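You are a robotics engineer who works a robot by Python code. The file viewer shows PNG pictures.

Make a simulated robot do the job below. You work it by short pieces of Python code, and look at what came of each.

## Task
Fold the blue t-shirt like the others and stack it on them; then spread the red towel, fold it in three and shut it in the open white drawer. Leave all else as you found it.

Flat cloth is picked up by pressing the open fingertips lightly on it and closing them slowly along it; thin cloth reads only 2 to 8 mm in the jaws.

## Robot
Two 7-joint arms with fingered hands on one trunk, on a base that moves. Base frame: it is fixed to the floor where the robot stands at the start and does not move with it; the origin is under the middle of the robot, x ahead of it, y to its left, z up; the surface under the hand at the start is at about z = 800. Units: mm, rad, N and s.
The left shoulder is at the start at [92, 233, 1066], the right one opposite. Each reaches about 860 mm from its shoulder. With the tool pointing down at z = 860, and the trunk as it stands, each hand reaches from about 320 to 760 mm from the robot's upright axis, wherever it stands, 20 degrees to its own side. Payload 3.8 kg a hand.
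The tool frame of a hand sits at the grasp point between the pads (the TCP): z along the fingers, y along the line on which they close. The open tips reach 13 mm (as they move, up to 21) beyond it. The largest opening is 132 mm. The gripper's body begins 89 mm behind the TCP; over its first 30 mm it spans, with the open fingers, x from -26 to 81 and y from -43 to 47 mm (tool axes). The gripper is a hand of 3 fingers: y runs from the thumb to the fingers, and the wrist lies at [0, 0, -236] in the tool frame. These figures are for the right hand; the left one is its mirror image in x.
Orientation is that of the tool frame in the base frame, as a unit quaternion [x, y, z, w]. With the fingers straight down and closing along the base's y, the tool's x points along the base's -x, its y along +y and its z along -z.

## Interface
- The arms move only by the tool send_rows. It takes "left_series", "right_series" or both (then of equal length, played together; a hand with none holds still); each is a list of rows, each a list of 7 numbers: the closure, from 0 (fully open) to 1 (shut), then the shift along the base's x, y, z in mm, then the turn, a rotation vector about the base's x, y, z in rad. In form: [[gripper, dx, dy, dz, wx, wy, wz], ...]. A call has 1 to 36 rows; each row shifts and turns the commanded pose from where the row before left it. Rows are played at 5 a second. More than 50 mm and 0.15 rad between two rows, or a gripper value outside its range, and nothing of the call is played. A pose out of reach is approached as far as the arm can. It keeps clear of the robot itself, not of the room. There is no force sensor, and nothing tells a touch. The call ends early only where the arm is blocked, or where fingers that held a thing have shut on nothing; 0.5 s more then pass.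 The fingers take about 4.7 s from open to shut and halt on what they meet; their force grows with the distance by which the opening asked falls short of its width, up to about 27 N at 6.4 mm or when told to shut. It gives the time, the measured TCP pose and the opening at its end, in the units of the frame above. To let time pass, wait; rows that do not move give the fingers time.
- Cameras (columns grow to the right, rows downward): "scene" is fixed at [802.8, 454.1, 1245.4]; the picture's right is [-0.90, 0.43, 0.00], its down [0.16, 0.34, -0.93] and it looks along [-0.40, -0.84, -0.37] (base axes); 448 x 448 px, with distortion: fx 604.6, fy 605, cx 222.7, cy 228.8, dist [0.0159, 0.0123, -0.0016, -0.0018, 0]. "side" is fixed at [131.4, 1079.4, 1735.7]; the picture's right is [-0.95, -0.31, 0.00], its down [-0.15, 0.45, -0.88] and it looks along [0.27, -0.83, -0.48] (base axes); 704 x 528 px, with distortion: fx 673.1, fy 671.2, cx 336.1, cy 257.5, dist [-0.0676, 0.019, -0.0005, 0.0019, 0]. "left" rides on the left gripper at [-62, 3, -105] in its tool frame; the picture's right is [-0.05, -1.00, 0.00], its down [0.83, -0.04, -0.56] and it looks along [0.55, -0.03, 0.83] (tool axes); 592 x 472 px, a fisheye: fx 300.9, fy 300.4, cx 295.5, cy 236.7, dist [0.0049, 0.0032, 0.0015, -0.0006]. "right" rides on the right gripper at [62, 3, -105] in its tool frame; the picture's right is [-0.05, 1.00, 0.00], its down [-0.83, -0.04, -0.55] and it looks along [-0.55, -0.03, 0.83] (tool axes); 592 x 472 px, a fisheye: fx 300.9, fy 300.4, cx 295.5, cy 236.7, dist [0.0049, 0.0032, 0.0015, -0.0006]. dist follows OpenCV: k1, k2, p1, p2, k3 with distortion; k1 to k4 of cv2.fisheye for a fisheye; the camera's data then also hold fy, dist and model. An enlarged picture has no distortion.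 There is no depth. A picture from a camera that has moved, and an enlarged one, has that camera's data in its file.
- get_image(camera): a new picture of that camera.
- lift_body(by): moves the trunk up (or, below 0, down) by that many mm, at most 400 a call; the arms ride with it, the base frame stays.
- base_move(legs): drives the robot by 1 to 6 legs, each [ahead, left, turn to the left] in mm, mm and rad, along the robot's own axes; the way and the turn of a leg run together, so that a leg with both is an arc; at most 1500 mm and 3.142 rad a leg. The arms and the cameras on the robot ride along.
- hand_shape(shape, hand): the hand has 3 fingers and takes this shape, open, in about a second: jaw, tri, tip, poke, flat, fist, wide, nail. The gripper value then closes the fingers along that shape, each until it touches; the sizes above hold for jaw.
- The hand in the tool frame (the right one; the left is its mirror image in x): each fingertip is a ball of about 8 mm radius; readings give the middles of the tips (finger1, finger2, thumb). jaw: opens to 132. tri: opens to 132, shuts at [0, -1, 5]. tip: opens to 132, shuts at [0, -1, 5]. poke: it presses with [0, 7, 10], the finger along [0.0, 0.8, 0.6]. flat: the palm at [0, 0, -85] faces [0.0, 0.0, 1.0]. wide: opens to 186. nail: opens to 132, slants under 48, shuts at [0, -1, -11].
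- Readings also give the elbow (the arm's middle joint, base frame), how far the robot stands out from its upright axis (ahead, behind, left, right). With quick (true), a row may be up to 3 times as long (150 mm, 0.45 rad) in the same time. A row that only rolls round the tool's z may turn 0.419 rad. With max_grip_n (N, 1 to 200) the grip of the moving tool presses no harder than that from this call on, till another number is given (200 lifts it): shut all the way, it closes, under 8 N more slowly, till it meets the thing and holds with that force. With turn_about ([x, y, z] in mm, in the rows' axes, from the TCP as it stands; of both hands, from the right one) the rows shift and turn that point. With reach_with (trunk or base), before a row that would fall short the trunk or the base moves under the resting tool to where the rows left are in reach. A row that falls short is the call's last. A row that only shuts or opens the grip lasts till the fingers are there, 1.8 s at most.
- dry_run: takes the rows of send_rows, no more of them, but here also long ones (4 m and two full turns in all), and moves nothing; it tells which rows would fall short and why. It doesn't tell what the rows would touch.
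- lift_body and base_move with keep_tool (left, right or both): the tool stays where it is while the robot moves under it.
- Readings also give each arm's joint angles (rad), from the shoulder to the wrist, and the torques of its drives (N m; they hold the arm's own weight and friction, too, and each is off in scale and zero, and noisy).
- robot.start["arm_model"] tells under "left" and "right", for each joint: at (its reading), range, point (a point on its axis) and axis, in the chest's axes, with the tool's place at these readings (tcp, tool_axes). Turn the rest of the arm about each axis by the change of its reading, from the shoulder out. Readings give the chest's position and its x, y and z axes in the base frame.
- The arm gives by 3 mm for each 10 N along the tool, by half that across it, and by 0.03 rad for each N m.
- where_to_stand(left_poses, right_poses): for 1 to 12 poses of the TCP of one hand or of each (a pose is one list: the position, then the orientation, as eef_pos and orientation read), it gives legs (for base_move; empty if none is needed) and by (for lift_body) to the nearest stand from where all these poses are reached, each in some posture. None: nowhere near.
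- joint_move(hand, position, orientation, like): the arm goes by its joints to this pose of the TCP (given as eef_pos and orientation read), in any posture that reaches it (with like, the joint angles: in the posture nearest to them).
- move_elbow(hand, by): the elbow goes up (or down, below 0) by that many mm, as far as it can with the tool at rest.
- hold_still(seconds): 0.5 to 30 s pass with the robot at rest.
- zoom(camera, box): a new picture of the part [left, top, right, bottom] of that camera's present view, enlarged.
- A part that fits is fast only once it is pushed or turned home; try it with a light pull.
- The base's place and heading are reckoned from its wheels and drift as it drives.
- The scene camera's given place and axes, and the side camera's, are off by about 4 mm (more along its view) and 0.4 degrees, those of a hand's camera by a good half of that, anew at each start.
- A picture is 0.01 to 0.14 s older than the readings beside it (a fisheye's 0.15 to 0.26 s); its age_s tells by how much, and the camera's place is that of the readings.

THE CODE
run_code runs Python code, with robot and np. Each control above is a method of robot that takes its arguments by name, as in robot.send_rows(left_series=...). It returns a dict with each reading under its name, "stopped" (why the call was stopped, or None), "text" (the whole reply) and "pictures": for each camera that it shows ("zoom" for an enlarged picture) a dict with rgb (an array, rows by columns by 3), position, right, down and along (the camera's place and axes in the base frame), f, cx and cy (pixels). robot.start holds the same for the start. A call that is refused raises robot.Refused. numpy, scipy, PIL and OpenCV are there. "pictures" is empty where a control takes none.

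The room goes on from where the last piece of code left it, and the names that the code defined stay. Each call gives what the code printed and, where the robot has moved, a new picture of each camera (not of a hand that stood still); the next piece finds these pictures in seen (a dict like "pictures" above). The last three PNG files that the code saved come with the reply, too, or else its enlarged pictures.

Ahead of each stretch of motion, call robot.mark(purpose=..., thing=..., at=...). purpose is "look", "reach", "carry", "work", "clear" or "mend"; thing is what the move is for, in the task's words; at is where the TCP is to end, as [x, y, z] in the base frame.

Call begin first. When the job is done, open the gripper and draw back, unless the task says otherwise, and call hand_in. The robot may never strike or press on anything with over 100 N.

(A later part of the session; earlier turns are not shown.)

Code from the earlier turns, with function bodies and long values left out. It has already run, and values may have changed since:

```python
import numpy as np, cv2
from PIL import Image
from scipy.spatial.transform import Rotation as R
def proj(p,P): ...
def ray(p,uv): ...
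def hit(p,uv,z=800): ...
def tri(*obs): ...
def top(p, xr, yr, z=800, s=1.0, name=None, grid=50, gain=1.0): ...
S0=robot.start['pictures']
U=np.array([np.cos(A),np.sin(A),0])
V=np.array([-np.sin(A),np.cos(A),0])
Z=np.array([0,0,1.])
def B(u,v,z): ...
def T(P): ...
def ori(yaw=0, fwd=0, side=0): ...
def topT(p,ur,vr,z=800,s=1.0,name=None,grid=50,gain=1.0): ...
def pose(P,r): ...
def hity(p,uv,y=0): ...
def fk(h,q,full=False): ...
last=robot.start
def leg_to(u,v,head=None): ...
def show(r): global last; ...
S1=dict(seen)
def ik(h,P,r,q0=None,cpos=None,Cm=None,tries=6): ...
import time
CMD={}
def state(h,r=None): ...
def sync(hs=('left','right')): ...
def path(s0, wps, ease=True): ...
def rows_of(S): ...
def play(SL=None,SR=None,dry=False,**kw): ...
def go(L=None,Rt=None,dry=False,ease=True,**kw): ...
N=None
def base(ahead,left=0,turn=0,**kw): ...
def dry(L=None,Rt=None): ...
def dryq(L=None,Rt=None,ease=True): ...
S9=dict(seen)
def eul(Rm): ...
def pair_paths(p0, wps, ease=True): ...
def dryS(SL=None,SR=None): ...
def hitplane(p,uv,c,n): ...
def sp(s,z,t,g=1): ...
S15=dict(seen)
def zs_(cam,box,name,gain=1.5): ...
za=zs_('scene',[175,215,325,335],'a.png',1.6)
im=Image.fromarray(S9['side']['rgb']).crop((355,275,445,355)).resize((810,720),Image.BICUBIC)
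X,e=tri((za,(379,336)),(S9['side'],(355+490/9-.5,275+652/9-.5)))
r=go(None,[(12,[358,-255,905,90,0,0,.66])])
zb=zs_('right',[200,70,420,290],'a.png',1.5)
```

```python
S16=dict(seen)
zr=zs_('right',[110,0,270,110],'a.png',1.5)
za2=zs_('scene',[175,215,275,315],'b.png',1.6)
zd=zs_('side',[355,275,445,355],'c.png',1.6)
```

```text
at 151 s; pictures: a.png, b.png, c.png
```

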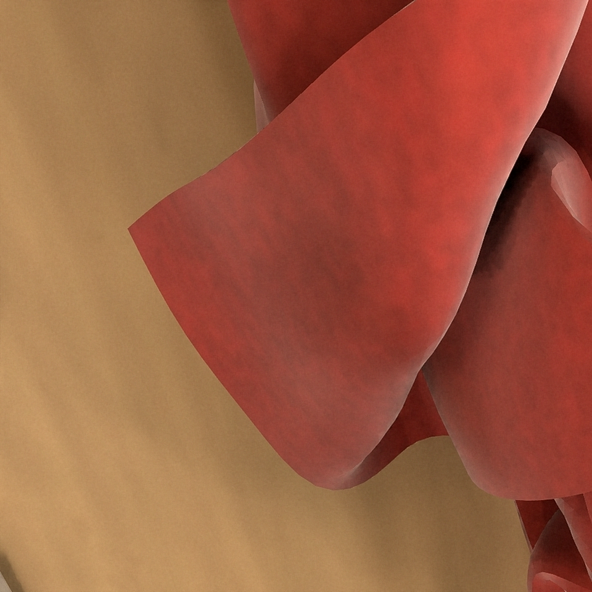

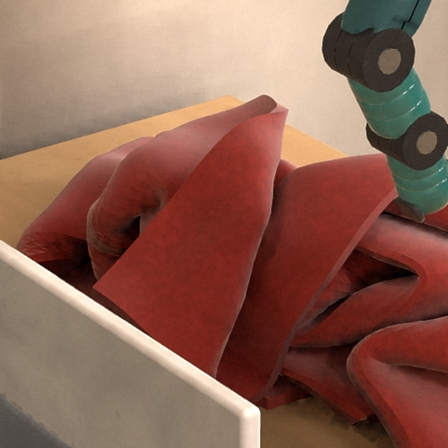

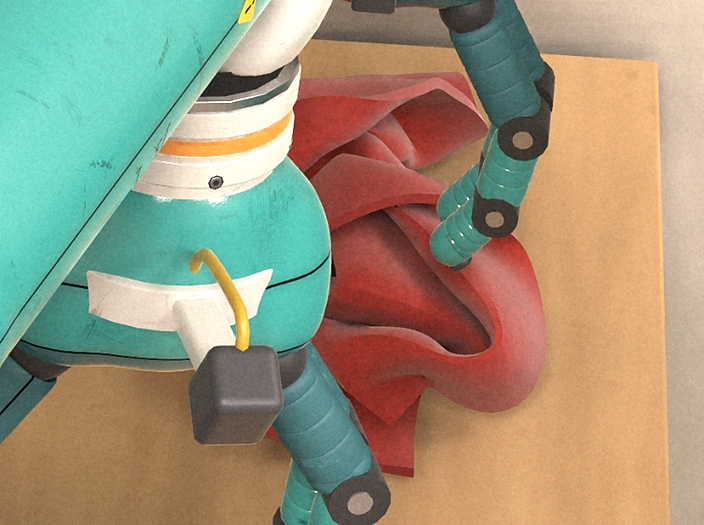

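```python
OFF=B(3,9,0)
def sh(p,off=None):
    q=dict(p);q['position']=np.array(p['position'])+(OFF if off is None else off);return q
sc=lambda x,y:(355+x/9-.5,275+y/9-.5)
X,e=tri((zr,(128,230)),(sh(za2),(94,288)),(sh(S9['side']),sc(105,260)));print('corner',T(X),e);CA=X
X,e=tri((zr,(128,230)),(sh(za2),(94,288)));print('corner',T(X),e)
def curve_match(p1,pts1,p2,poly2):
    poly=np.vstack([np.linspace(a,b,30) for a,b in zip(poly2[:-1],poly2[1:])]);out=[]
    for uv in pts1:
        best=min((tri((p1,uv),(p2,tuple(q))) for q in poly),key=lambda t:t[1][0]); out.append((T(best[0]),best[1][0]))
    return out
print('edge1',curve_match(zr,[(170,310),(230,395),(310,482)],sh(za2),np.array([(94,288),(150,335),(215,385)],float)))
print('edge2',curve_match(zr,[(215,170),(300,100),(410,3)],sh(za2),np.array([(94,288),(145,235),(200,160),(235,125),(285,110)],float)))
print('fold',curve_match(zr,[(420,370),(470,270),(530,135)],sh(za2),np.array([(215,385),(235,310),(265,220),(285,110)],float)))
```

```text
corner [ 443.7 -348.2  848.4] [1.8 2.6 1.6]
corner [ 444.8 -347.9  848.5] [2.1 2.1]
edge1 [(array([ 442.8, -336.1,  844.5]), np.float64(0.1)), (array([ 439.3, -323.1,  839.5]), np.float64(0.2)), (array([ 432. , -306.7,  830.8]), np.float64(0.0))]
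edge2 [(array([ 410.8, -345.6,  881.4]), np.float64(0.0)), (array([ 395. , -349.1,  889.3]), np.float64(0.0)), (array([ 380.2, -356. ,  889. ]), np.float64(0.0))]
fold [(array([ 394.1, -324.8,  867.2]), np.float64(1.4)), (array([ 384.8, -337.9,  858.5]), np.float64(1.2)), (array([ 372.8, -354. ,  851.5]), np.float64(0.4))]
at 151 s; pictures: none, as the robot has not moved
```

```python
print('rim',curve_match(zb,[(170,185),(235,268),(330,285),(430,300),(468,265)],sh(za),np.array([(240,275),(300,255),(345,243),(385,245),(405,222),(385,200)],float)))
X,e=tri((sh(za),(345,312)),(sh(zd),(385,422)));print('overhang low',T(X),e)
X,e=tri((sh(za),(379,336)),(sh(zd),(413,476)));print('corner',T(X),e)
X,e=tri((sh(za),(273,352)),(zb,(152,290)));print('other end',T(X),e)
X,e=tri((sh(za),(235,287)),(zb,(132,165)));print('fold top',T(X),e)
print([T(hit(zb,uv,802)) for uv in [(152,290),(250,289),(335,287)]])
```

```text
rim [(array([ 375.5, -281.7,  839.9]), np.float64(0.0)), (array([ 361.2, -264.9,  850.6]), np.float64(0.0)), (array([ 339.3, -260. ,  851.1]), np.float64(0.2)), (array([ 315.3, -254.9,  851. ]), np.float64(0.1)), (array([ 310.8, -267. ,  862.8]), np.float64(0.0))]
overhang low [ 341.  -259.3  813.4] [1. 1.]
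corner [ 329.7 -246.   801.4] [1.9 1.9]
other end [ 390.2 -249.8  813.7] [3.6 3.6]
fold top [ 386.6 -286.   830.8] [1.8 1.8]
[array([ 389.3, -243.2,  802. ]), array([ 358.9, -241.9,  802. ]), array([ 332.6, -241.2,  802. ])]
at 151 s; pictures: none, as the robot has not moved
```

```python
s0c=lambda x,y:(135+x/4-.5,105+y/4-.5)
p0=sh(S0['right'])
X,e=tri((p0,s0c(672,728)),(sh(za2),(94,288)));print('corner',T(X),e)
X,e=tri((p0,s0c(490,705)),(sh(za2),(88,235)));print('roll nose',T(X),e)
X,e=tri((p0,s0c(490,705)),(sh(S9['side']),sc(217,190)));print('roll nose',T(X),e)
print('edge2',curve_match(p0,[s0c(600,685),s0c(540,610),s0c(490,545)],sh(za2),np.array([(94,288),(145,235),(200,160),(235,125),(285,110)],float)))
zr2=zs_('right',[150,0,330,60],'a.png',1.5)
print(T(last['right_eef_pos']))
# overlay of a candidate grasp on the scene zoom
def jaws(P,Rm,gap):
    y=gap/2+8;pts=[]
    for x,sg in ((12,1),(-12,1),(0,-1)):
        pts.append([P+Rm.apply([x,sg*y,5]),P+Rm.apply([x,sg*(y+20),-22]),P+Rm.apply([x,sg*(y+30),-55])])
    return np.array(pts)
def overlay(p,pts,name,gain=1.5):
    im=np.clip(p['rgb']*float(gain),0,255).astype(np.uint8).copy()
    for k,ln in enumerate(pts):
        uv=proj(p,ln); dist=np.linalg.norm(ln-np.array(p['position']),axis=1)
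        for i in range(len(uv)):
            cv2.circle(im,tuple(map(int,uv[i])),int(8*p['f']/dist[i]),(0,255,0) if k<2 else (255,255,0),1)
            if i: cv2.line(im,tuple(map(int,uv[i-1])),tuple(map(int,uv[i])),(0,255,0) if k<2 else (255,255,0),1)
    Image.fromarray(im).save(name)
Rg=ori(-22,0,30);Pg=B(428,-338,860)
J=jaws(Pg,Rg,36);print(T(J))
overlay(sh(za2),J,'b.png');overlay(zr,J,'c.png')
```

```text
corner [ 438.7 -356.4  842.4] [2.8 2.8]
roll nose [ 417.  -397.9  841.9] [0.7 0.7]
roll nose [ 415.7 -397.5  843.3] [0.7 0.7]
edge2 [(array([ 379.1, -357.5,  888.2]), np.float64(0.1)), (array([ 360.4, -365. ,  884.4]), np.float64(0.0)), (array([ 348.5, -373.4,  878.3]), np.float64(1.8))]
[ 358.1 -254.6  904.4]
[[[ 426.6 -310.7  870. ]
  [ 434.1 -308.2  902.6]
  [ 437.9 -316.6  935.8]]

 [[ 448.9 -318.5  865.5]
  [ 456.4 -316.   898.1]
  [ 460.1 -324.4  931.3]]

 [[ 418.3 -356.4  843.6]
  [ 410.8 -385.9  857.7]
  [ 407.  -410.5  881.7]]]
at 151 s; pictures: a.png, b.png, c.png
```

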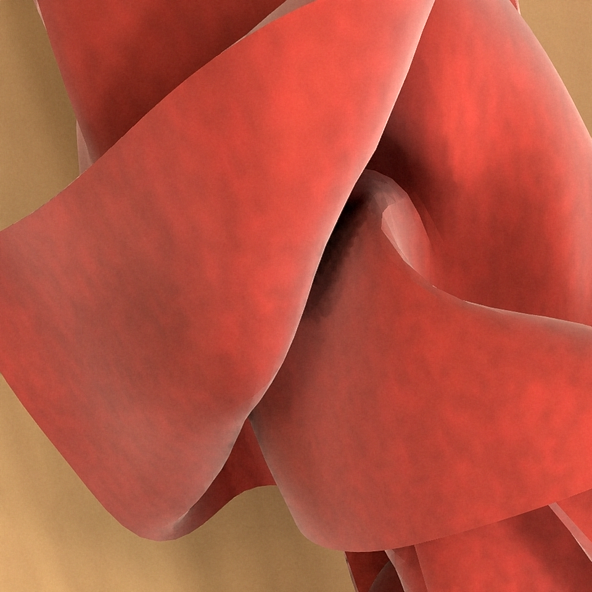

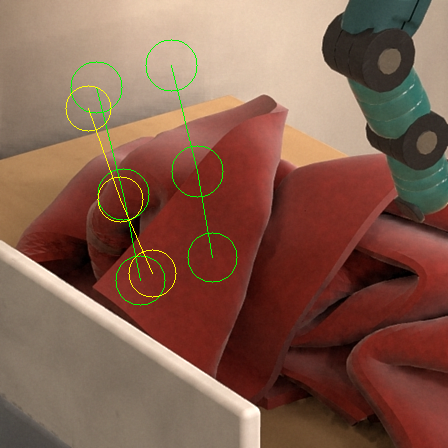

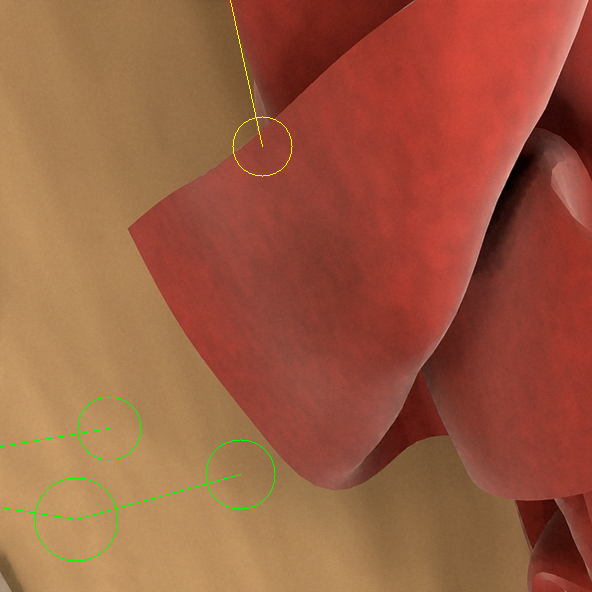

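```python
print('wall',[T(hit(S0['right'],uv,0)) for uv in [(226,90),(212,45),(200,5)]],[T(hit(S1['right'],uv,0)) for uv in [(77,110),(66,50)]])
a_=np.array([0,np.sin(np.radians(35)),-np.cos(np.radians(35))]); G=np.array([425,-334,853.])
pre=G-a_*62
Rw=[(6,[385,-305,935,55,0,14,.64]),(15,[*pre,0,0,35,.64])]
if dryq(None,Rw+[(21,[*G,0,0,35,.64])]):
    robot.mark(purpose='reach',thing='red towel',at=list(B(*G)))
    r=go(None,Rw)
    zr3=zs_('right',[210,110,400,300],'a.png',1.5)
```

```text
wall [array([ 255.8, -577.6,    0. ]), array([  83.3, -578.7,    0. ]), array([ -74. , -579.3,    0. ])] [array([ 249.6, -550.5,    0. ]), array([ -14.8, -551.5,    0. ])]
every row is in reach
t 154.6 stopped None
base [63.5 94.4] 0.011 chest [ 107.4   92.8 1056. ] trunk [-356.0, 125.0]
left [407.9  89.  991.4] gap 72.0 z [ 0.08  0.03 -1.  ] y [-0.94 -0.33 -0.09] q [ 2.33  0.73 -1.11  2.04 -1.21  1.74  2.2 ] elb [ 451.2  370.9 1180.1]
right [ 425.2 -369.4  903.3] gap 46.0 z [ 0.    0.57 -0.82] y [0.   0.82 0.57] q [ 1.22  2.21 -1.17  1.7  -0.45  1.35  1.22] elb [ 152.3 -434.2 1196.1]
right meas-cmd [ 0.2  0.2 -0.5 -0.1  0.1 -0.1] tips [[12.2, 31.7, 5.3], [-11.8, 31.3, 6.2], [-0.4, -33.4, 4.0]]
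at 155 s; pictures: scene, right, side, a.png
```

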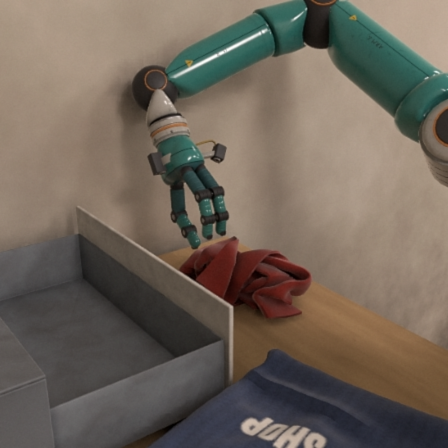

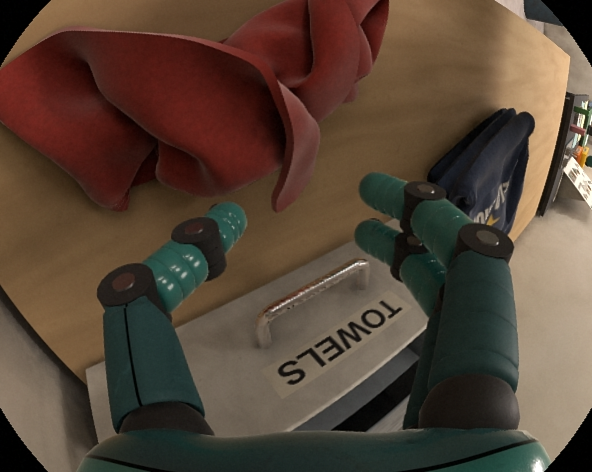

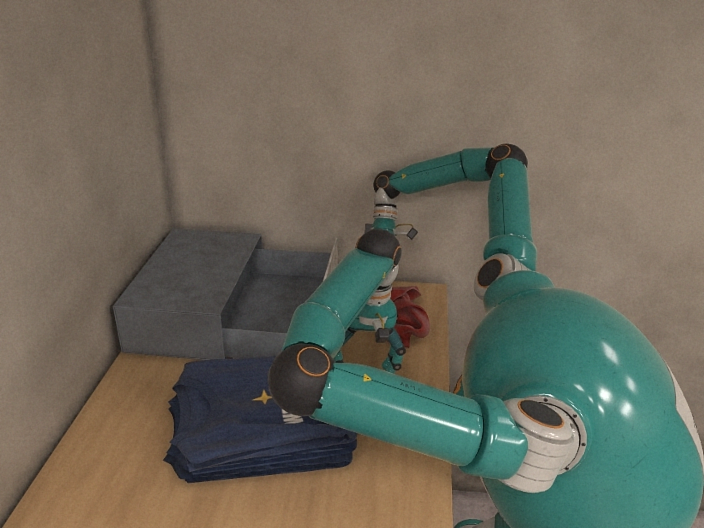

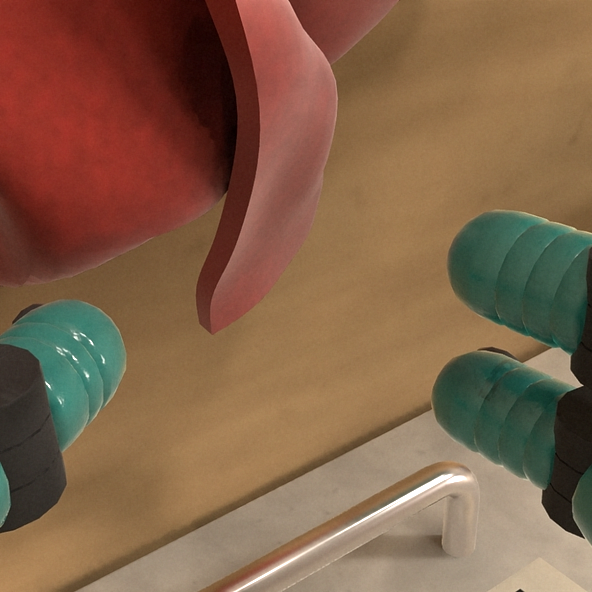

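```python
X,e=tri((zr,(128,230)),(zr3,(213,333)));print('corner',T(X),e)
ed=curve_match(zr3,[(215,290),(240,220),(258,130),(243,20)],zr,np.array([(128,230),(170,195),(215,170),(300,100),(410,3)],float));print(ed)
Rm=ori(0,0,35)
for Xp in [X]+[B(*p) for p,_ in ed]: print(Rm.inv().apply(Xp-B(*G)).round(0))
```

```text
corner [ 448.4 -347.4  847.5] [4.3 4.3]
[(array([ 442.4, -346.2,  849.5]), np.float64(0.0)), (array([ 422. , -348.1,  864.6]), np.float64(0.0)), (array([ 402.4, -351.1,  876.6]), np.float64(0.0)), (array([ 384.7, -356.6,  882.7]), np.float64(0.0))]
[-23. -14.  -3.]
[-17. -12.  -4.]
[  3.  -5. -18.]
[ 23.  -0. -29.]
[ 40.  -1. -37.]
at 155 s; pictures: none, as the robot has not moved
```

```python
G2=G+a_*5+np.array([1,-4*0.82,-4*0.57])
r=go(None,[(7,[*G2,0,0,35,.66]),(15,[*G2,0,0,35,1]),(17,[N]*7)])
zr3=zs_('right',[210,110,400,300],'a.png',1.5)
```

```text
t 159.4 stopped None
base [63.5 94.4] 0.011 chest [ 107.4   92.8 1056. ] trunk [-356.0, 125.0]
left [407.9  89.  991.3] gap 72.0 z [ 0.08  0.03 -1.  ] y [-0.94 -0.33 -0.09] q [ 2.33  0.73 -1.11  2.04 -1.21  1.74  2.2 ] elb [ 451.2  370.9 1180.1]
right [ 425.7 -334.4  845.9] gap 8.4 z [-0.    0.57 -0.82] y [0.   0.82 0.57] q [ 1.17  2.15 -1.21  1.83 -0.48  1.14  1.22] elb [ 165.6 -438.5 1185. ]
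right meas-cmd [-0.3  0.  -0.7 -0.1 -0.  -0.1] tips [[12.7, 6.6, 3.5], [-12.3, 7.1, 3.1], [0.0, -6.1, 0.3]]
at 159 s; pictures: scene, right, side, a.png
```

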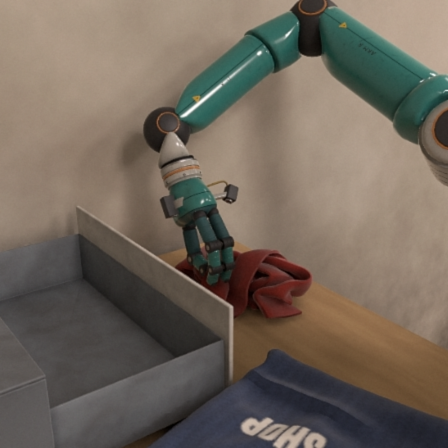

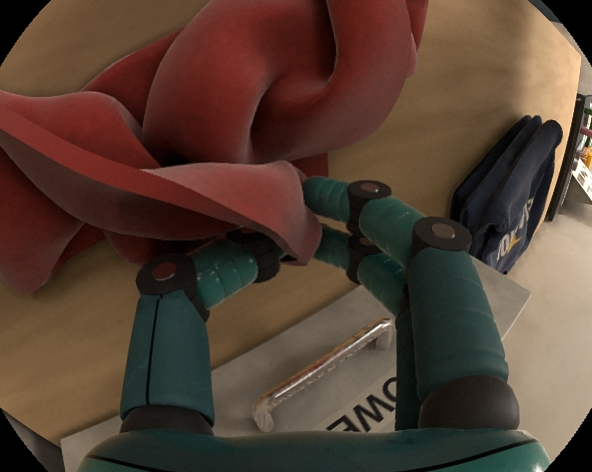

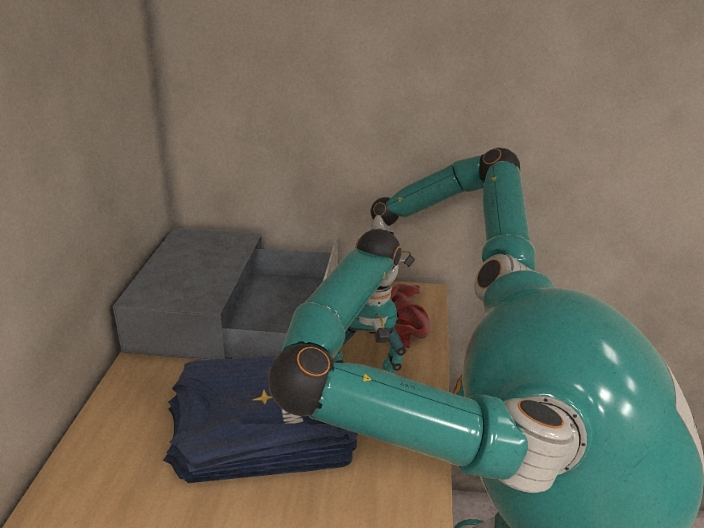

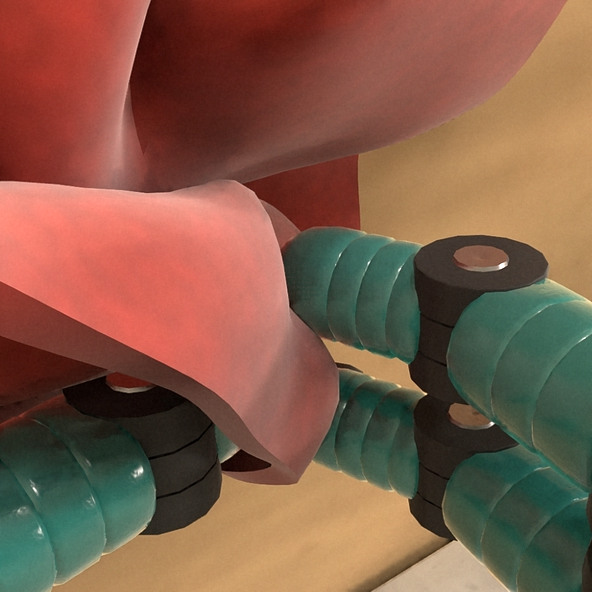

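```python
Rw=[(8,[420,-305,1000,15,12,24,1]),(18,[420,-260,1230,40,45,10,1]),(28,[430,-215,1420,60,72,0,1])]
Lw=[(28,[450,130,1120,90,30,-20,.6])]
robot.mark(purpose='work',thing='red towel',at=list(B(430,-215,1420)))
if dryq(Lw,Rw): r=go(Lw,Rw)
```

```text
every row is in reach
t 165.6 stopped None
base [63.5 94.4] 0.011 chest [ 107.8   92.7 1054.8] trunk [-356.0, 125.0]
left [ 450.   130.8 1119.7] gap 52.8 z [ 0.5  -0.3  -0.82] y [-0.87 -0.17 -0.47] q [ 2.39  1.08 -0.83  2.22 -1.37  1.67  1.87] elb [ 400.3  473.8 1212. ]
right [ 430.  -214.4 1419.3] gap 5.2 z [ 0.95 -0.   -0.31] y [-0.26  0.5  -0.82] q [ 1.18  2.4   0.52  1.7  -1.21  1.43  1.21] elb [  99.7 -378.5 1265.9]
left meas-cmd [ 0.   0.8 -0.3  0.2 -0.3  0.1] tips [[-11.5, 35.1, 6.2], [12.0, 34.9, 6.6], [-0.5, -36.4, 3.8]]
right meas-cmd [ 0.   0.6 -0.7 -0.2  0.2 -0.2] tips [[11.9, 5.6, 3.3], [-11.3, 6.6, 2.3], [-0.2, -5.6, 0.8]]
at 166 s; pictures: scene, right, left, side
```

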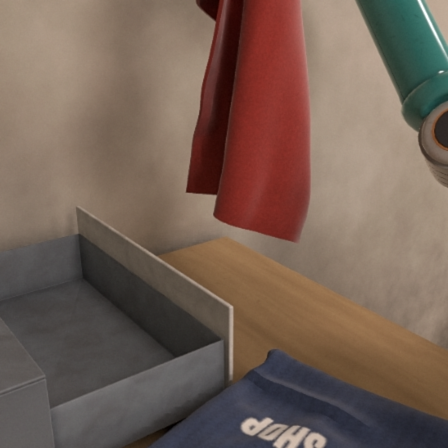

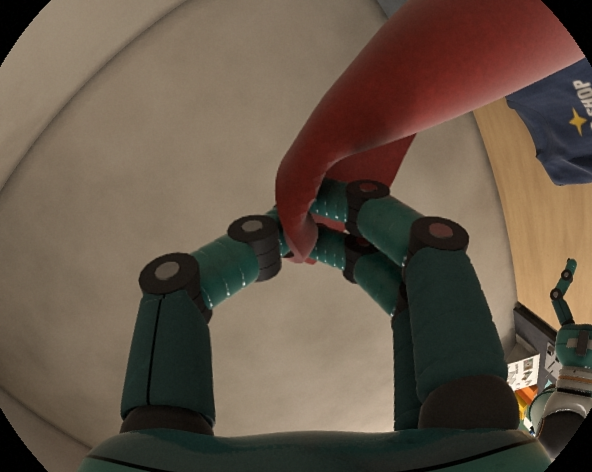

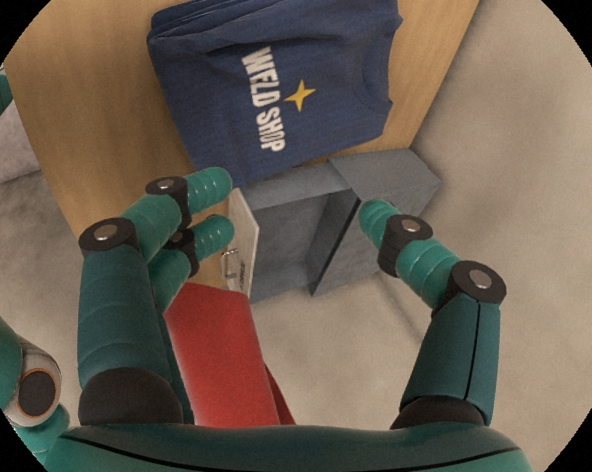

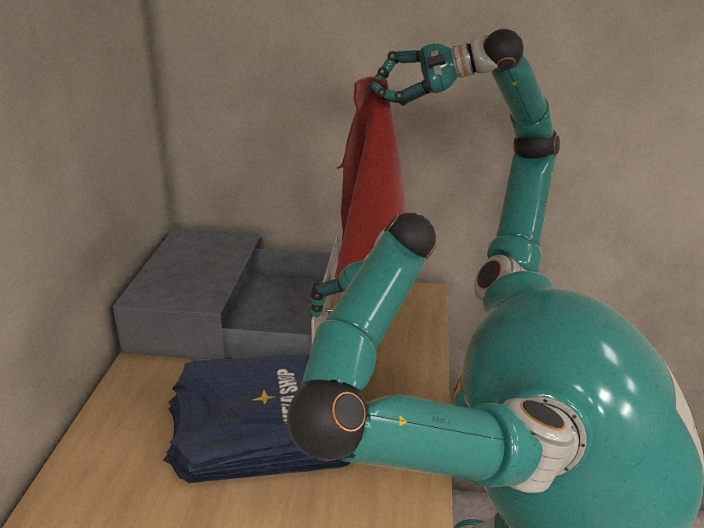

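```python
S17=dict(seen)
z1=zs_('side',[270,55,470,290],'a.png',1.7)
z2=zs_('scene',[130,0,380,250],'b.png',1.5)
z3=zs_('left',[130,250,350,470],'c.png',1.4)
```

```text
at 170 s; pictures: a.png, b.png, c.png
```

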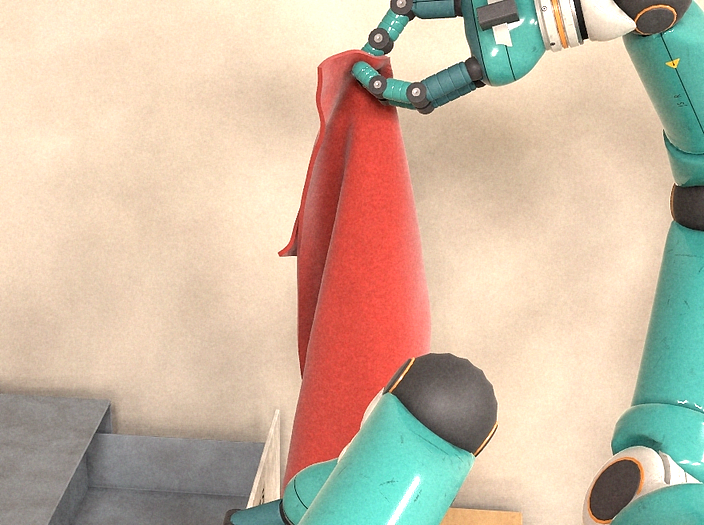

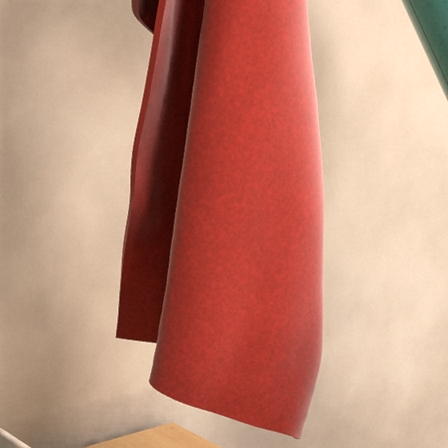

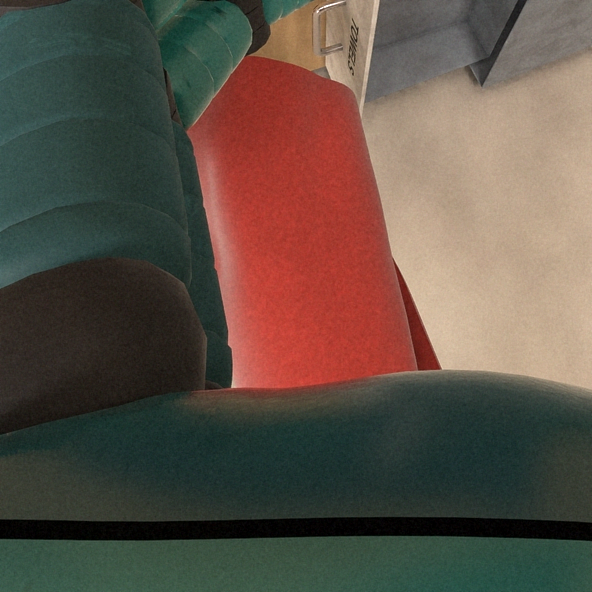

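```python
def slerp_path(h,wps):
    # wps: (row,[u,v,z],Rotation,g); smooth in position, slerp in orientation
    from scipy.spatial.transform import Slerp
    s0=CMD[h]; S=path(np.r_[s0[:3],0,0,0,s0[6]],[(t,[*P,i+1,0,0,g]) for i,(t,P,Rm,g) in enumerate(wps)])
    sl=Slerp(np.arange(len(wps)+1),R.concatenate([ori(*s0[3:6])]+[w[2] for w in wps]))
    E=np.array([eul(x) for x in sl(np.clip(S[:,3],0,len(wps)))])
    E=np.degrees(np.unwrap(np.radians(E),axis=0)); E+=360*np.round((s0[3:6]-E[0])/360)
    S[:,3:6]=E; return S
SR=slerp_path('right',[(20,[440,-215,1345],ori(90,0,68),1)])
SL=slerp_path('left',[(20,[450,20,1110],ori(90,0,-65),.6)])
robot.mark(purpose='reach',thing='red towel',at=list(B(450,-130,1110)))
if dryS(SL,SR): r=play(SL,SR)
```

```text
left 20 7.3 0.062
right 20 5.0 0.099
every row is in reach
t 174.1 stopped None
base [63.5 94.4] 0.011 chest [ 108.    92.7 1054.6] trunk [-356.0, 125.0]
left [ 450.4   20.9 1109.4] gap 52.8 z [-0.   -0.91 -0.43] y [-1. -0.  0.] q [ 1.81  1.   -0.61  2.15 -1.3   0.93  1.61] elb [ 430.4  493.6 1060. ]
right [ 440.1 -214.9 1343.9] gap 4.4 z [-0.    0.93 -0.37] y [-1. -0.  0.] q [0.39 2.23 0.61 1.01 0.12 1.85 0.62] elb [ 215.  -392.7 1241.1]
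left meas-cmd [ 0.4  0.9 -0.6  0.3 -0.1  0.2] tips [[-11.5, 35.1, 6.2], [12.0, 34.9, 6.6], [-0.5, -36.4, 3.8]]
right meas-cmd [ 0.1  0.1 -1.1 -0.2 -0.2  0.1] tips [[12.5, 7.1, 3.9], [-11.3, 7.1, 4.5], [-0.2, -5.6, 0.8]]
at 174 s; pictures: scene, right, left, side
```

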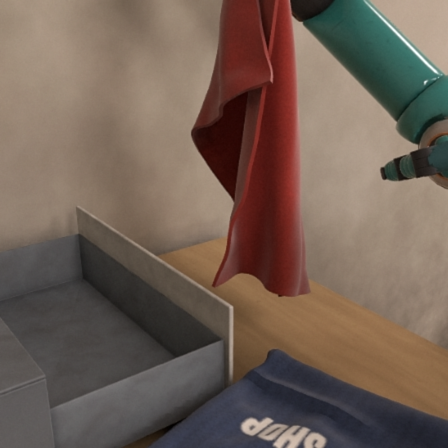

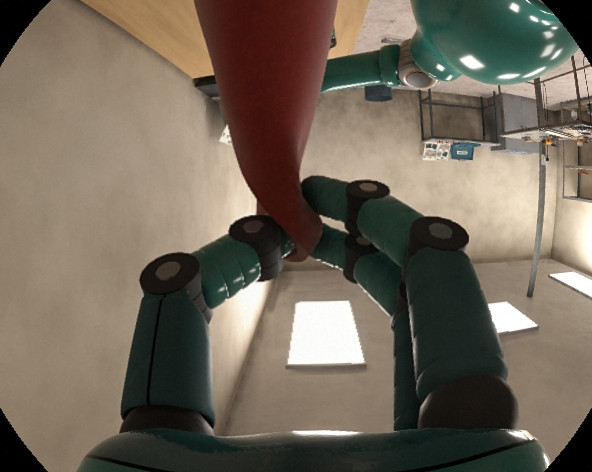

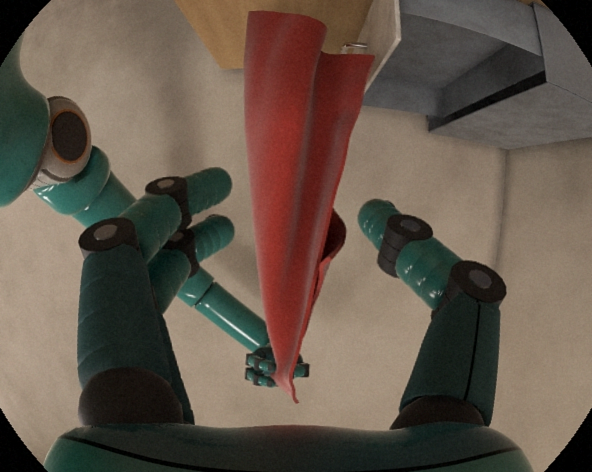

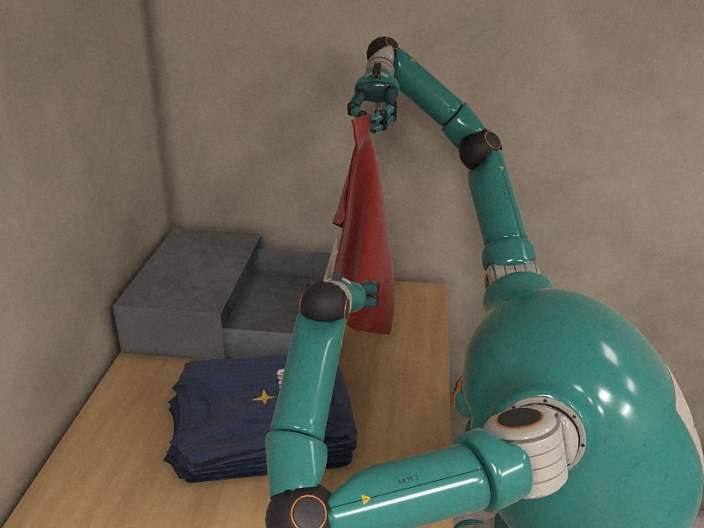

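```python
S18=dict(seen)
z1=zs_('side',[290,100,430,260],'a.png',1.7)
z2=zs_('scene',[160,0,340,200],'b.png',1.5)
z3=zs_('left',[220,190,400,420],'c.png',1.4)
```

```text
at 175 s; pictures: a.png, b.png, c.png
```

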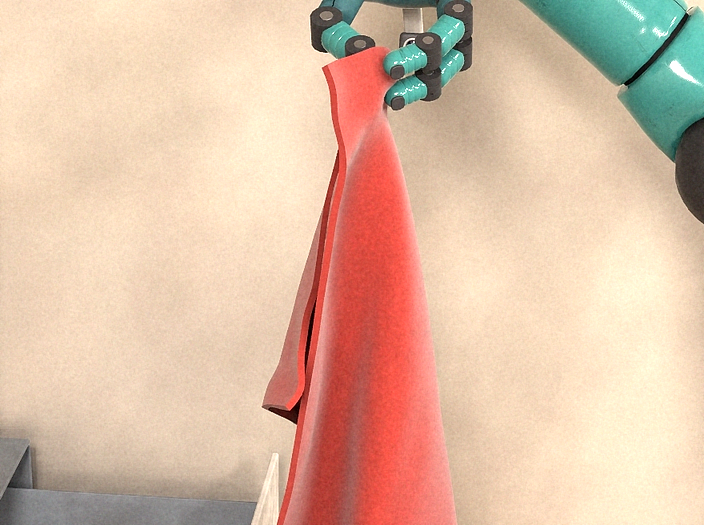

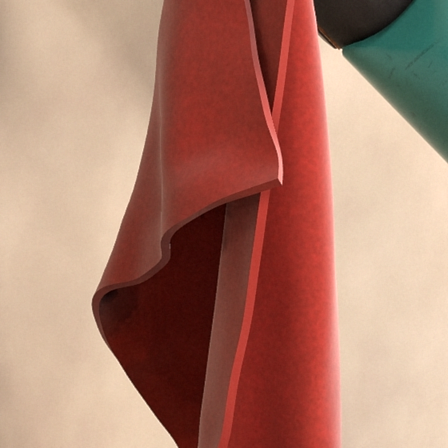

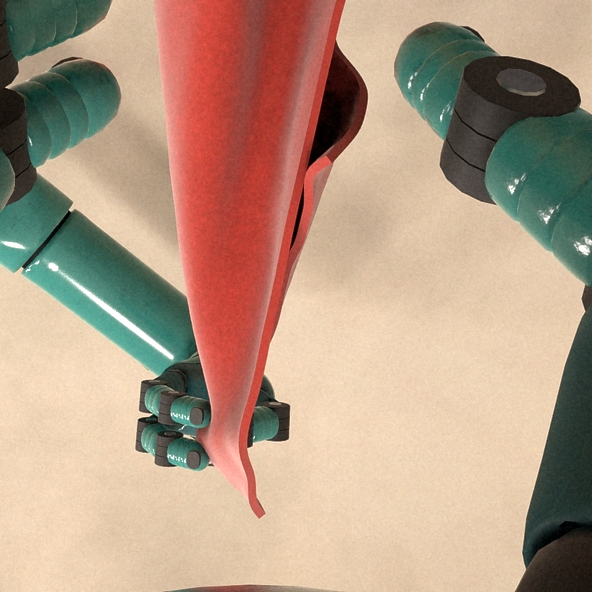

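```python
X,e=tri((sh(z2),(282,184)),(z3,(328,160)));print('B',T(X),e)
X,e=tri((sh(z2),(282,184)),(z3,(328,160)),(sh(z1),(291,408)));print('B',T(X),e)
print('short edge',curve_match(sh(z2),[(268,120),(254,60),(246,5)],z3,np.array([(328,160),(308,175),(303,230),(285,290),(275,340)],float)))
print('long edge from B',curve_match(sh(z2),[(235,198),(175,228),(160,265),(97,300)],z3,np.array([(328,160),(355,135),(365,95),(350,65),(335,40)],float)))
print('edge1',curve_match(sh(z2),[(290,5),(277,100),(262,210),(245,330),(226,440)],z3,np.array([(245,440),(268,330),(295,210),(315,110),(340,0)],float)))
X,e=tri((sh(S18['scene']),(214,286)),(S18['left'],(374,56)));print('D',T(X),e)
X,e=tri((sh(z1),(323,66)),(z3,(262,517)));print('kink',T(X),e)
print(T(hitplane(sh(S18['scene']),(310,293),B(420,-215,0),V)))
zq=zs_('right',[220,150,380,300],'a.png',1.5)
```

```text
B [ 488.7 -137.1 1159.5] [1.2 1.2]
B [ 484.1 -141.7 1159.5] [2.3 5.2 5.6]
short edge [(array([ 482. , -156.1, 1182.5]), np.float64(0.1)), (array([ 481.9, -166.5, 1206.7]), np.float64(0.1)), (array([ 479. , -176.6, 1228.4]), np.float64(0.2))]
long edge from B [(array([ 502.1, -152.7, 1151.9]), np.float64(0.1)), (array([ 510.1, -185.2, 1135. ]), np.float64(0.0)), (array([ 499. , -212.1, 1112.5]), np.float64(0.0)), (array([ 508.2, -246.4, 1102.3]), np.float64(12.1))]
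edge1 [(array([ 471.2, -156.6, 1228.8]), np.float64(0.0)), (array([ 477.1, -155.9, 1191. ]), np.float64(0.5)), (array([ 483.3, -157. , 1144. ]), np.float64(0.3)), (array([ 491.6, -156.6, 1091.6]), np.float64(0.3)), (array([ 500.6, -146.9, 1069. ]), np.float64(25.3))]
D [ 534.5 -176.8  935.7] [2.1 2.1]
kink [ 468.1 -172.2 1363.3] [3.5 3.5]
[ 348.  -215.   854.5]
at 175 s; pictures: a.png
```

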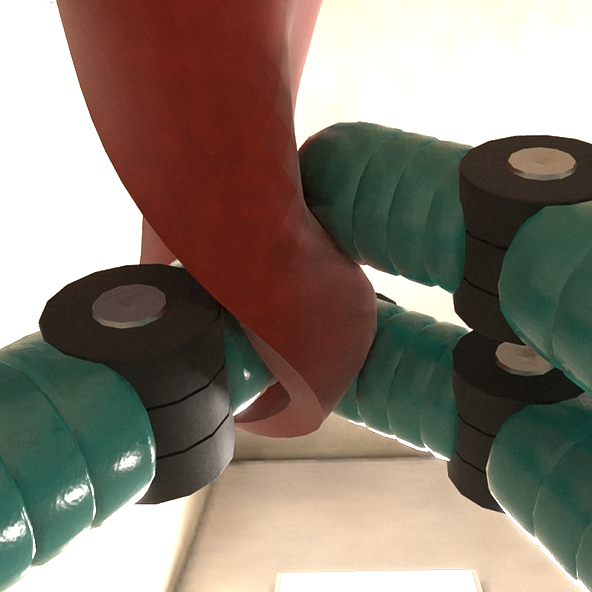

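```python
def Rf(a): return R.from_rotvec(-V*np.radians(a))
for fw,uu,sd_ in ((55,450,-28),(65,450,-28),(65,450,-18),(75,450,-25)):
    SR=slerp_path('right',[(13,[445,-220,1350],Rf(fw-12)*ori(180,0,18),1),(27,[uu,-225,1350],Rf(fw)*ori(270,0,sd_),1)])
    print(fw,uu,sd_,SR[-1].round(0));dryS(None,SR)
```

```text
55 450 -28 [ 4.50e+02 -2.25e+02  1.35e+03  2.36e+02  4.60e+01 -4.30e+01  1.00e+00]
right 27 0.8 0.21
right hand would fall short: row 4, 5, 6, 7, 8, 9 (row 4: joint 6 at its end (1 is at the shoulder); short by 1.0 mm and 0.157 rad; another posture of the arm reaches the last pose; with reach_with the robot looks for a place from which the rows are in reach)
65 450 -28 [ 4.50e+02 -2.25e+02  1.35e+03  2.25e+02  5.30e+01 -5.20e+01  1.00e+00]
right 27 0.8 0.222
right hand would fall short: row 4, 5, 6, 7 (row 4: joint 6 at its end (1 is at the shoulder); short by 2.0 mm and 0.087 rad; another posture of the arm reaches the last pose; with reach_with the robot looks for a place from which the rows are in reach)
65 450 -18 [ 4.50e+02 -2.25e+02  1.35e+03  2.36e+02  6.00e+01 -3.80e+01  1.00e+00]
right 27 0.8 0.222
right hand would fall short: row 4, 5, 6, 7 (row 4: joint 6 at its end (1 is at the shoulder); short by 2.0 mm and 0.087 rad; another posture of the arm reaches the last pose; with reach_with the robot looks for a place from which the rows are in reach)
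75 450 -25 [ 4.50e+02 -2.25e+02  1.35e+03  2.12e+02  6.10e+01 -6.10e+01  1.00e+00]
right 27 0.8 0.235
every row is in reach
at 175 s; pictures: scene, side
```

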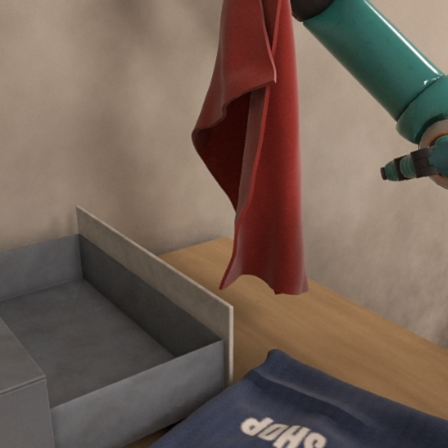

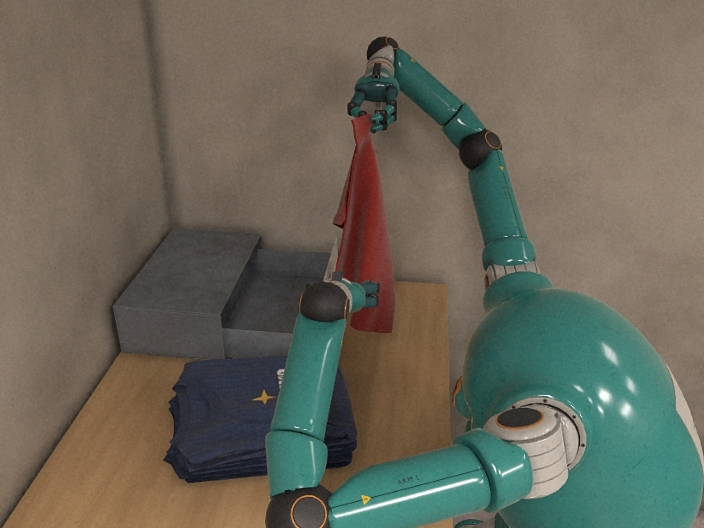

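```python
z2=zs_('scene',[190,200,330,340],'b.png',1.5)
z3=zs_('left',[230,0,400,130],'c.png',1.4)
```

```text
at 175 s; pictures: b.png, c.png
```

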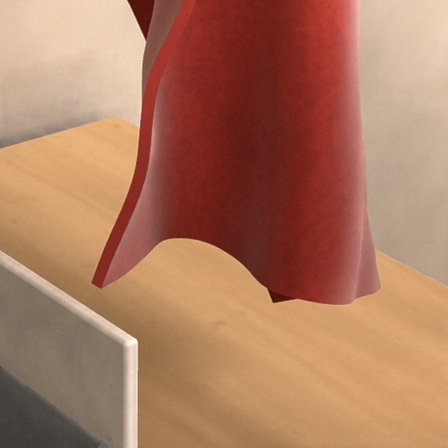

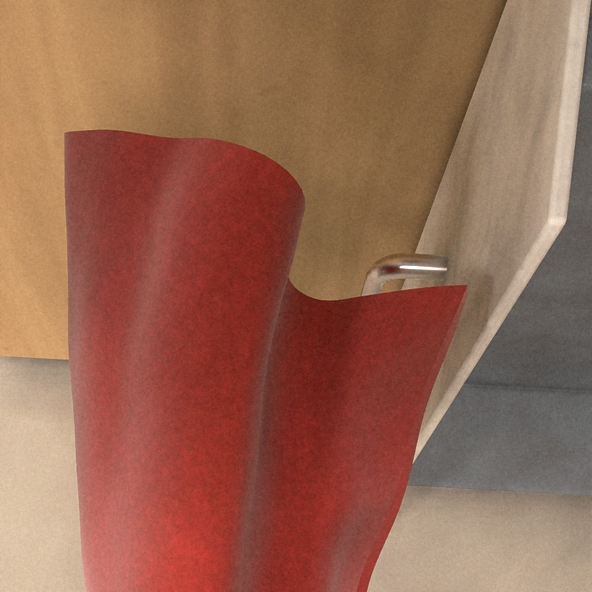

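```python
X,e=tri((sh(z2),(101,288)),(z3,(465,286)));print('D',T(X),e)
print('short',curve_match(z3,[(420,288),(370,295),(325,300),(290,278),(304,195),(230,141),(100,130)],sh(z2),np.array([(101,288),(135,264),(160,243),(185,238),(220,248),(265,286),(300,299),(345,304),(380,288)],float)))
print('long',curve_match(z3,[(442,355),(415,455),(395,525),(370,590)],sh(z2),np.array([(101,288),(125,232),(148,170),(155,100),(180,35),(197,0)],float)))
```

```text
D [ 531.5 -166.8  934.5] [1.6 1.6]
short [(array([ 519.7, -183.7,  925.3]), np.float64(0.0)), (array([ 502.1, -190. ,  925.7]), np.float64(0.0)), (array([ 486. , -199.1,  923.8]), np.float64(0.0)), (array([ 473.8, -227.1,  902.1]), np.float64(0.0)), (array([ 470. , -135.5,  926.6]), np.float64(0.0)), (array([ 446. , -136.1,  914.7]), np.float64(1.6)), (array([ 398.3, -186.2,  879.4]), np.float64(0.2))]
long [(array([ 524.8, -162.8,  957.3]), np.float64(0.2)), (array([ 517.1, -158.6,  992.8]), np.float64(0.0)), (array([ 511.5, -156.6, 1017.5]), np.float64(0.1)), (array([ 503.9, -152.4, 1039.9]), np.float64(1.2))]
at 175 s; pictures: none, as the robot has not moved
```

```python
def Rz(a): return R.from_rotvec(Z*np.radians(a))
RL=Rz(-26)*ori(90,0,-64); aL=np.array([U,V,Z])@RL.as_matrix()[:,2]; print(aL)
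RT=np.array([378,-180,1356.]); GD=RT+np.array([71,36,-392])
SR=slerp_path('right',[(16,RT,ori(90,0,69),1)])
SL=slerp_path('left',[(16,GD-aL*85,RL,.55)])
robot.mark(purpose='reach',thing='red towel',at=list(B(*GD)))
if dryS(SL,SR): r=play(SL,SR)
```

```text
[-0.39400538 -0.80783074 -0.43837115]
left 16 12.3 0.038
right 16 6.0 0.001
every row is in reach
t 178.4 stopped None
base [63.5 94.4] 0.011 chest [ 108.    92.7 1054.6] trunk [-356.0, 125.0]
left [ 482.6  -74.1 1001.1] gap 58.0 z [-0.4  -0.81 -0.43] y [-0.9   0.44  0.  ] q [ 1.73  0.54 -0.75  1.59 -1.11  1.17  0.82] elb [464.5 366.3 982. ]
right [ 378.  -179.7 1355.2] gap 4.4 z [-0.    0.93 -0.36] y [-1. -0. -0.] q [ 0.7   2.07  0.66  1.32 -0.02  1.68  0.89] elb [ 194.  -423.6 1206.1]
left meas-cmd [ 0.1  1.2 -0.2  0.2 -0.1 -0.2] tips [[-11.2, 37.3, 4.3], [12.0, 36.8, 6.4], [0.4, -38.2, 4.4]]
right meas-cmd [-0.   0.3 -0.8  0.1 -0.1  0. ] tips [[12.5, 7.1, 3.9], [-11.3, 7.1, 4.5], [-0.2, -5.6, 0.8]]
at 178 s; pictures: scene, right, left, side
```

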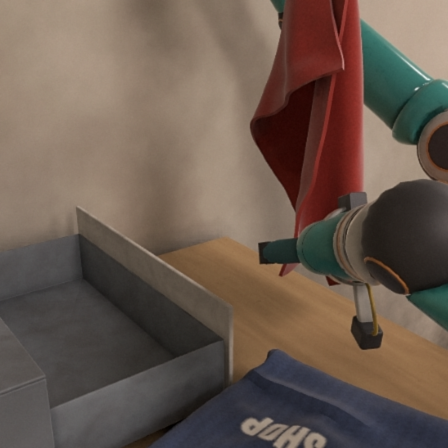

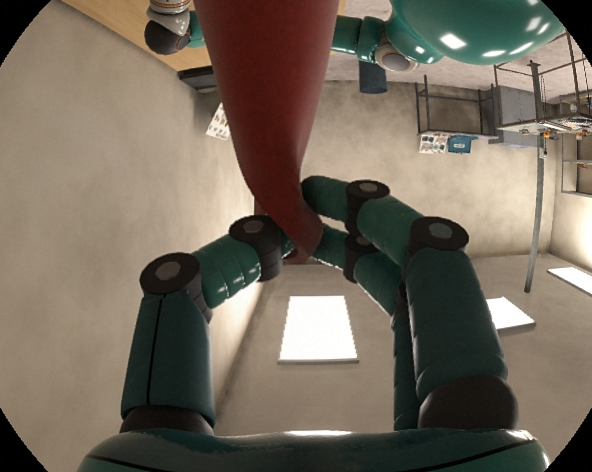

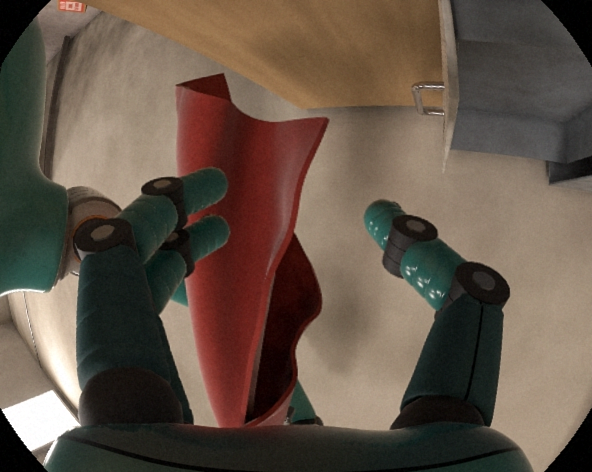

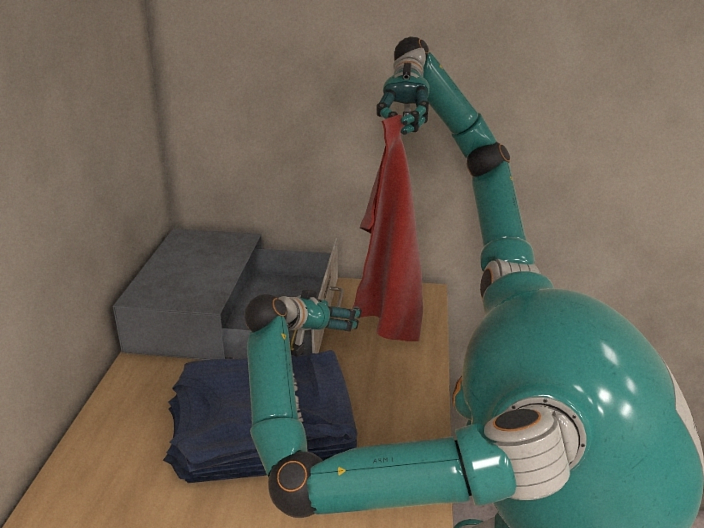

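```python
time.sleep(1.0)
z3=zs_('left',[220,70,400,250],'c.png',1.4)
z2=zs_('scene',[250,200,350,300],'b.png',1.5)
z1=zs_('side',[330,270,440,350],'a.png',1.7)
```

```text
at 179 s; pictures: c.png, b.png, a.png
```

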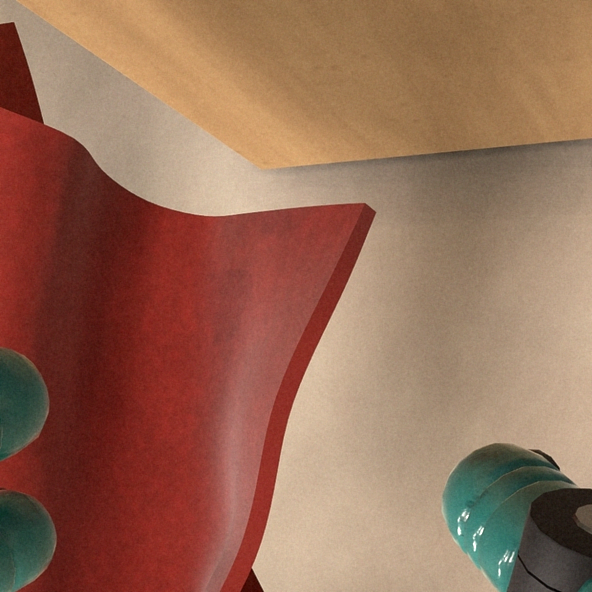

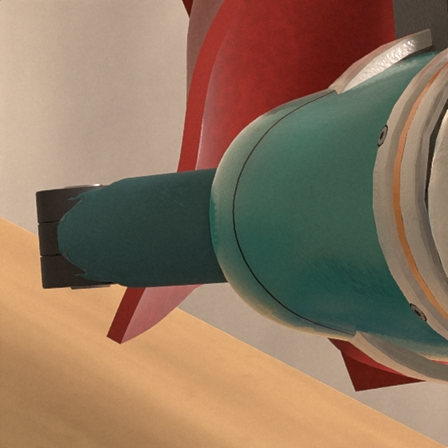

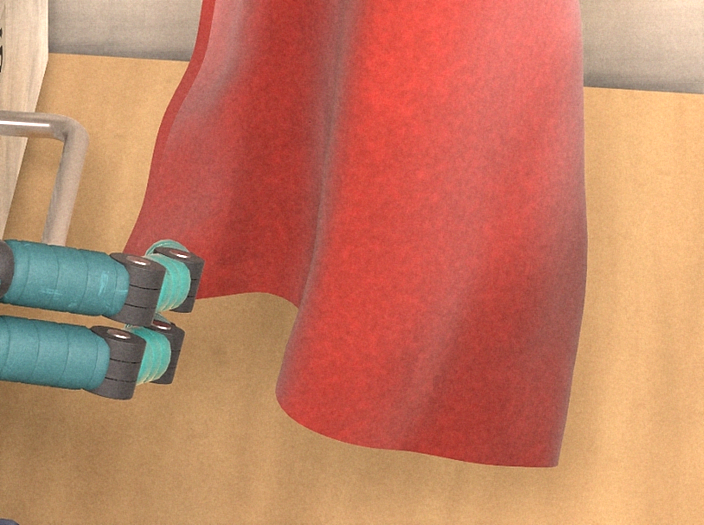

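```python
X,e=tri((sh(z2),(114,340)),(z3,(370,208)));print('D',T(X),e,'expected',RT+np.array([91,48,-410]))
print('in tool frame at GD',RL.inv().apply(X-B(*GD)).round(0))
lg=curve_match(z3,[(335,290),(300,360),(275,440),(262,520)],sh(z2),np.array([(114,340),(140,285),(186,170),(200,90),(215,30)],float));print(lg)
for p_,_ in lg: print(RL.inv().apply(B(*p_)-B(*GD)).round(0))
```

```text
D [ 475.1 -144.8  943.6] [2.2 2.2] expected [ 469. -132.  946.]
in tool frame at GD [-23. -24.  -1.]
[(array([ 471.4, -140.4,  959. ]), np.float64(0.1)), (array([ 464.5, -139.9,  973.7]), np.float64(0.0)), (array([ 461.3, -135.5,  991.2]), np.float64(0.2)), (array([ 460.4, -133.3, 1008.3]), np.float64(0.1))]
[-10. -19. -10.]
[  4. -12. -14.]
[ 19.  -7. -24.]
[ 33.  -6. -33.]
at 179 s; pictures: none, as the robot has not moved
```

```python
G3=T(B(*GD)+RL.apply([-1,-11,7]))
SL=slerp_path('left',[(5,G3-aL*35,RL,.68),(10,G3,RL,.72),(17,G3,RL,1),(19,G3,RL,1)])
if dryS(SL,None): r=play(SL,None)
z3=zs_('left',[200,110,400,310],'c.png',1.4)
```

```text
left 19 14.0 0.0
every row is in reach
t 184.1 stopped None
base [63.5 94.4] 0.011 chest [ 108.    92.7 1054.6] trunk [-356.0, 125.0]
left [ 456.8 -152.8  959.6] gap 8.4 z [-0.39 -0.81 -0.44] y [-0.9   0.44  0.  ] q [ 1.75  0.36 -0.87  1.51 -1.23  1.04  0.84] elb [462.1 308.7 967.9]
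right [ 378.  -179.8 1355.2] gap 4.4 z [-0.    0.93 -0.36] y [-1. -0. -0.] q [ 0.7   2.07  0.66  1.32 -0.02  1.68  0.89] elb [ 194.  -423.6 1206.1]
left meas-cmd [ 0.5  1.3 -0.4  0.3  0.  -0.2] tips [[-11.7, 5.9, 2.2], [11.2, 8.0, 2.3], [-0.5, -4.4, 0.1]]
at 184 s; pictures: scene, left, side, c.png
```

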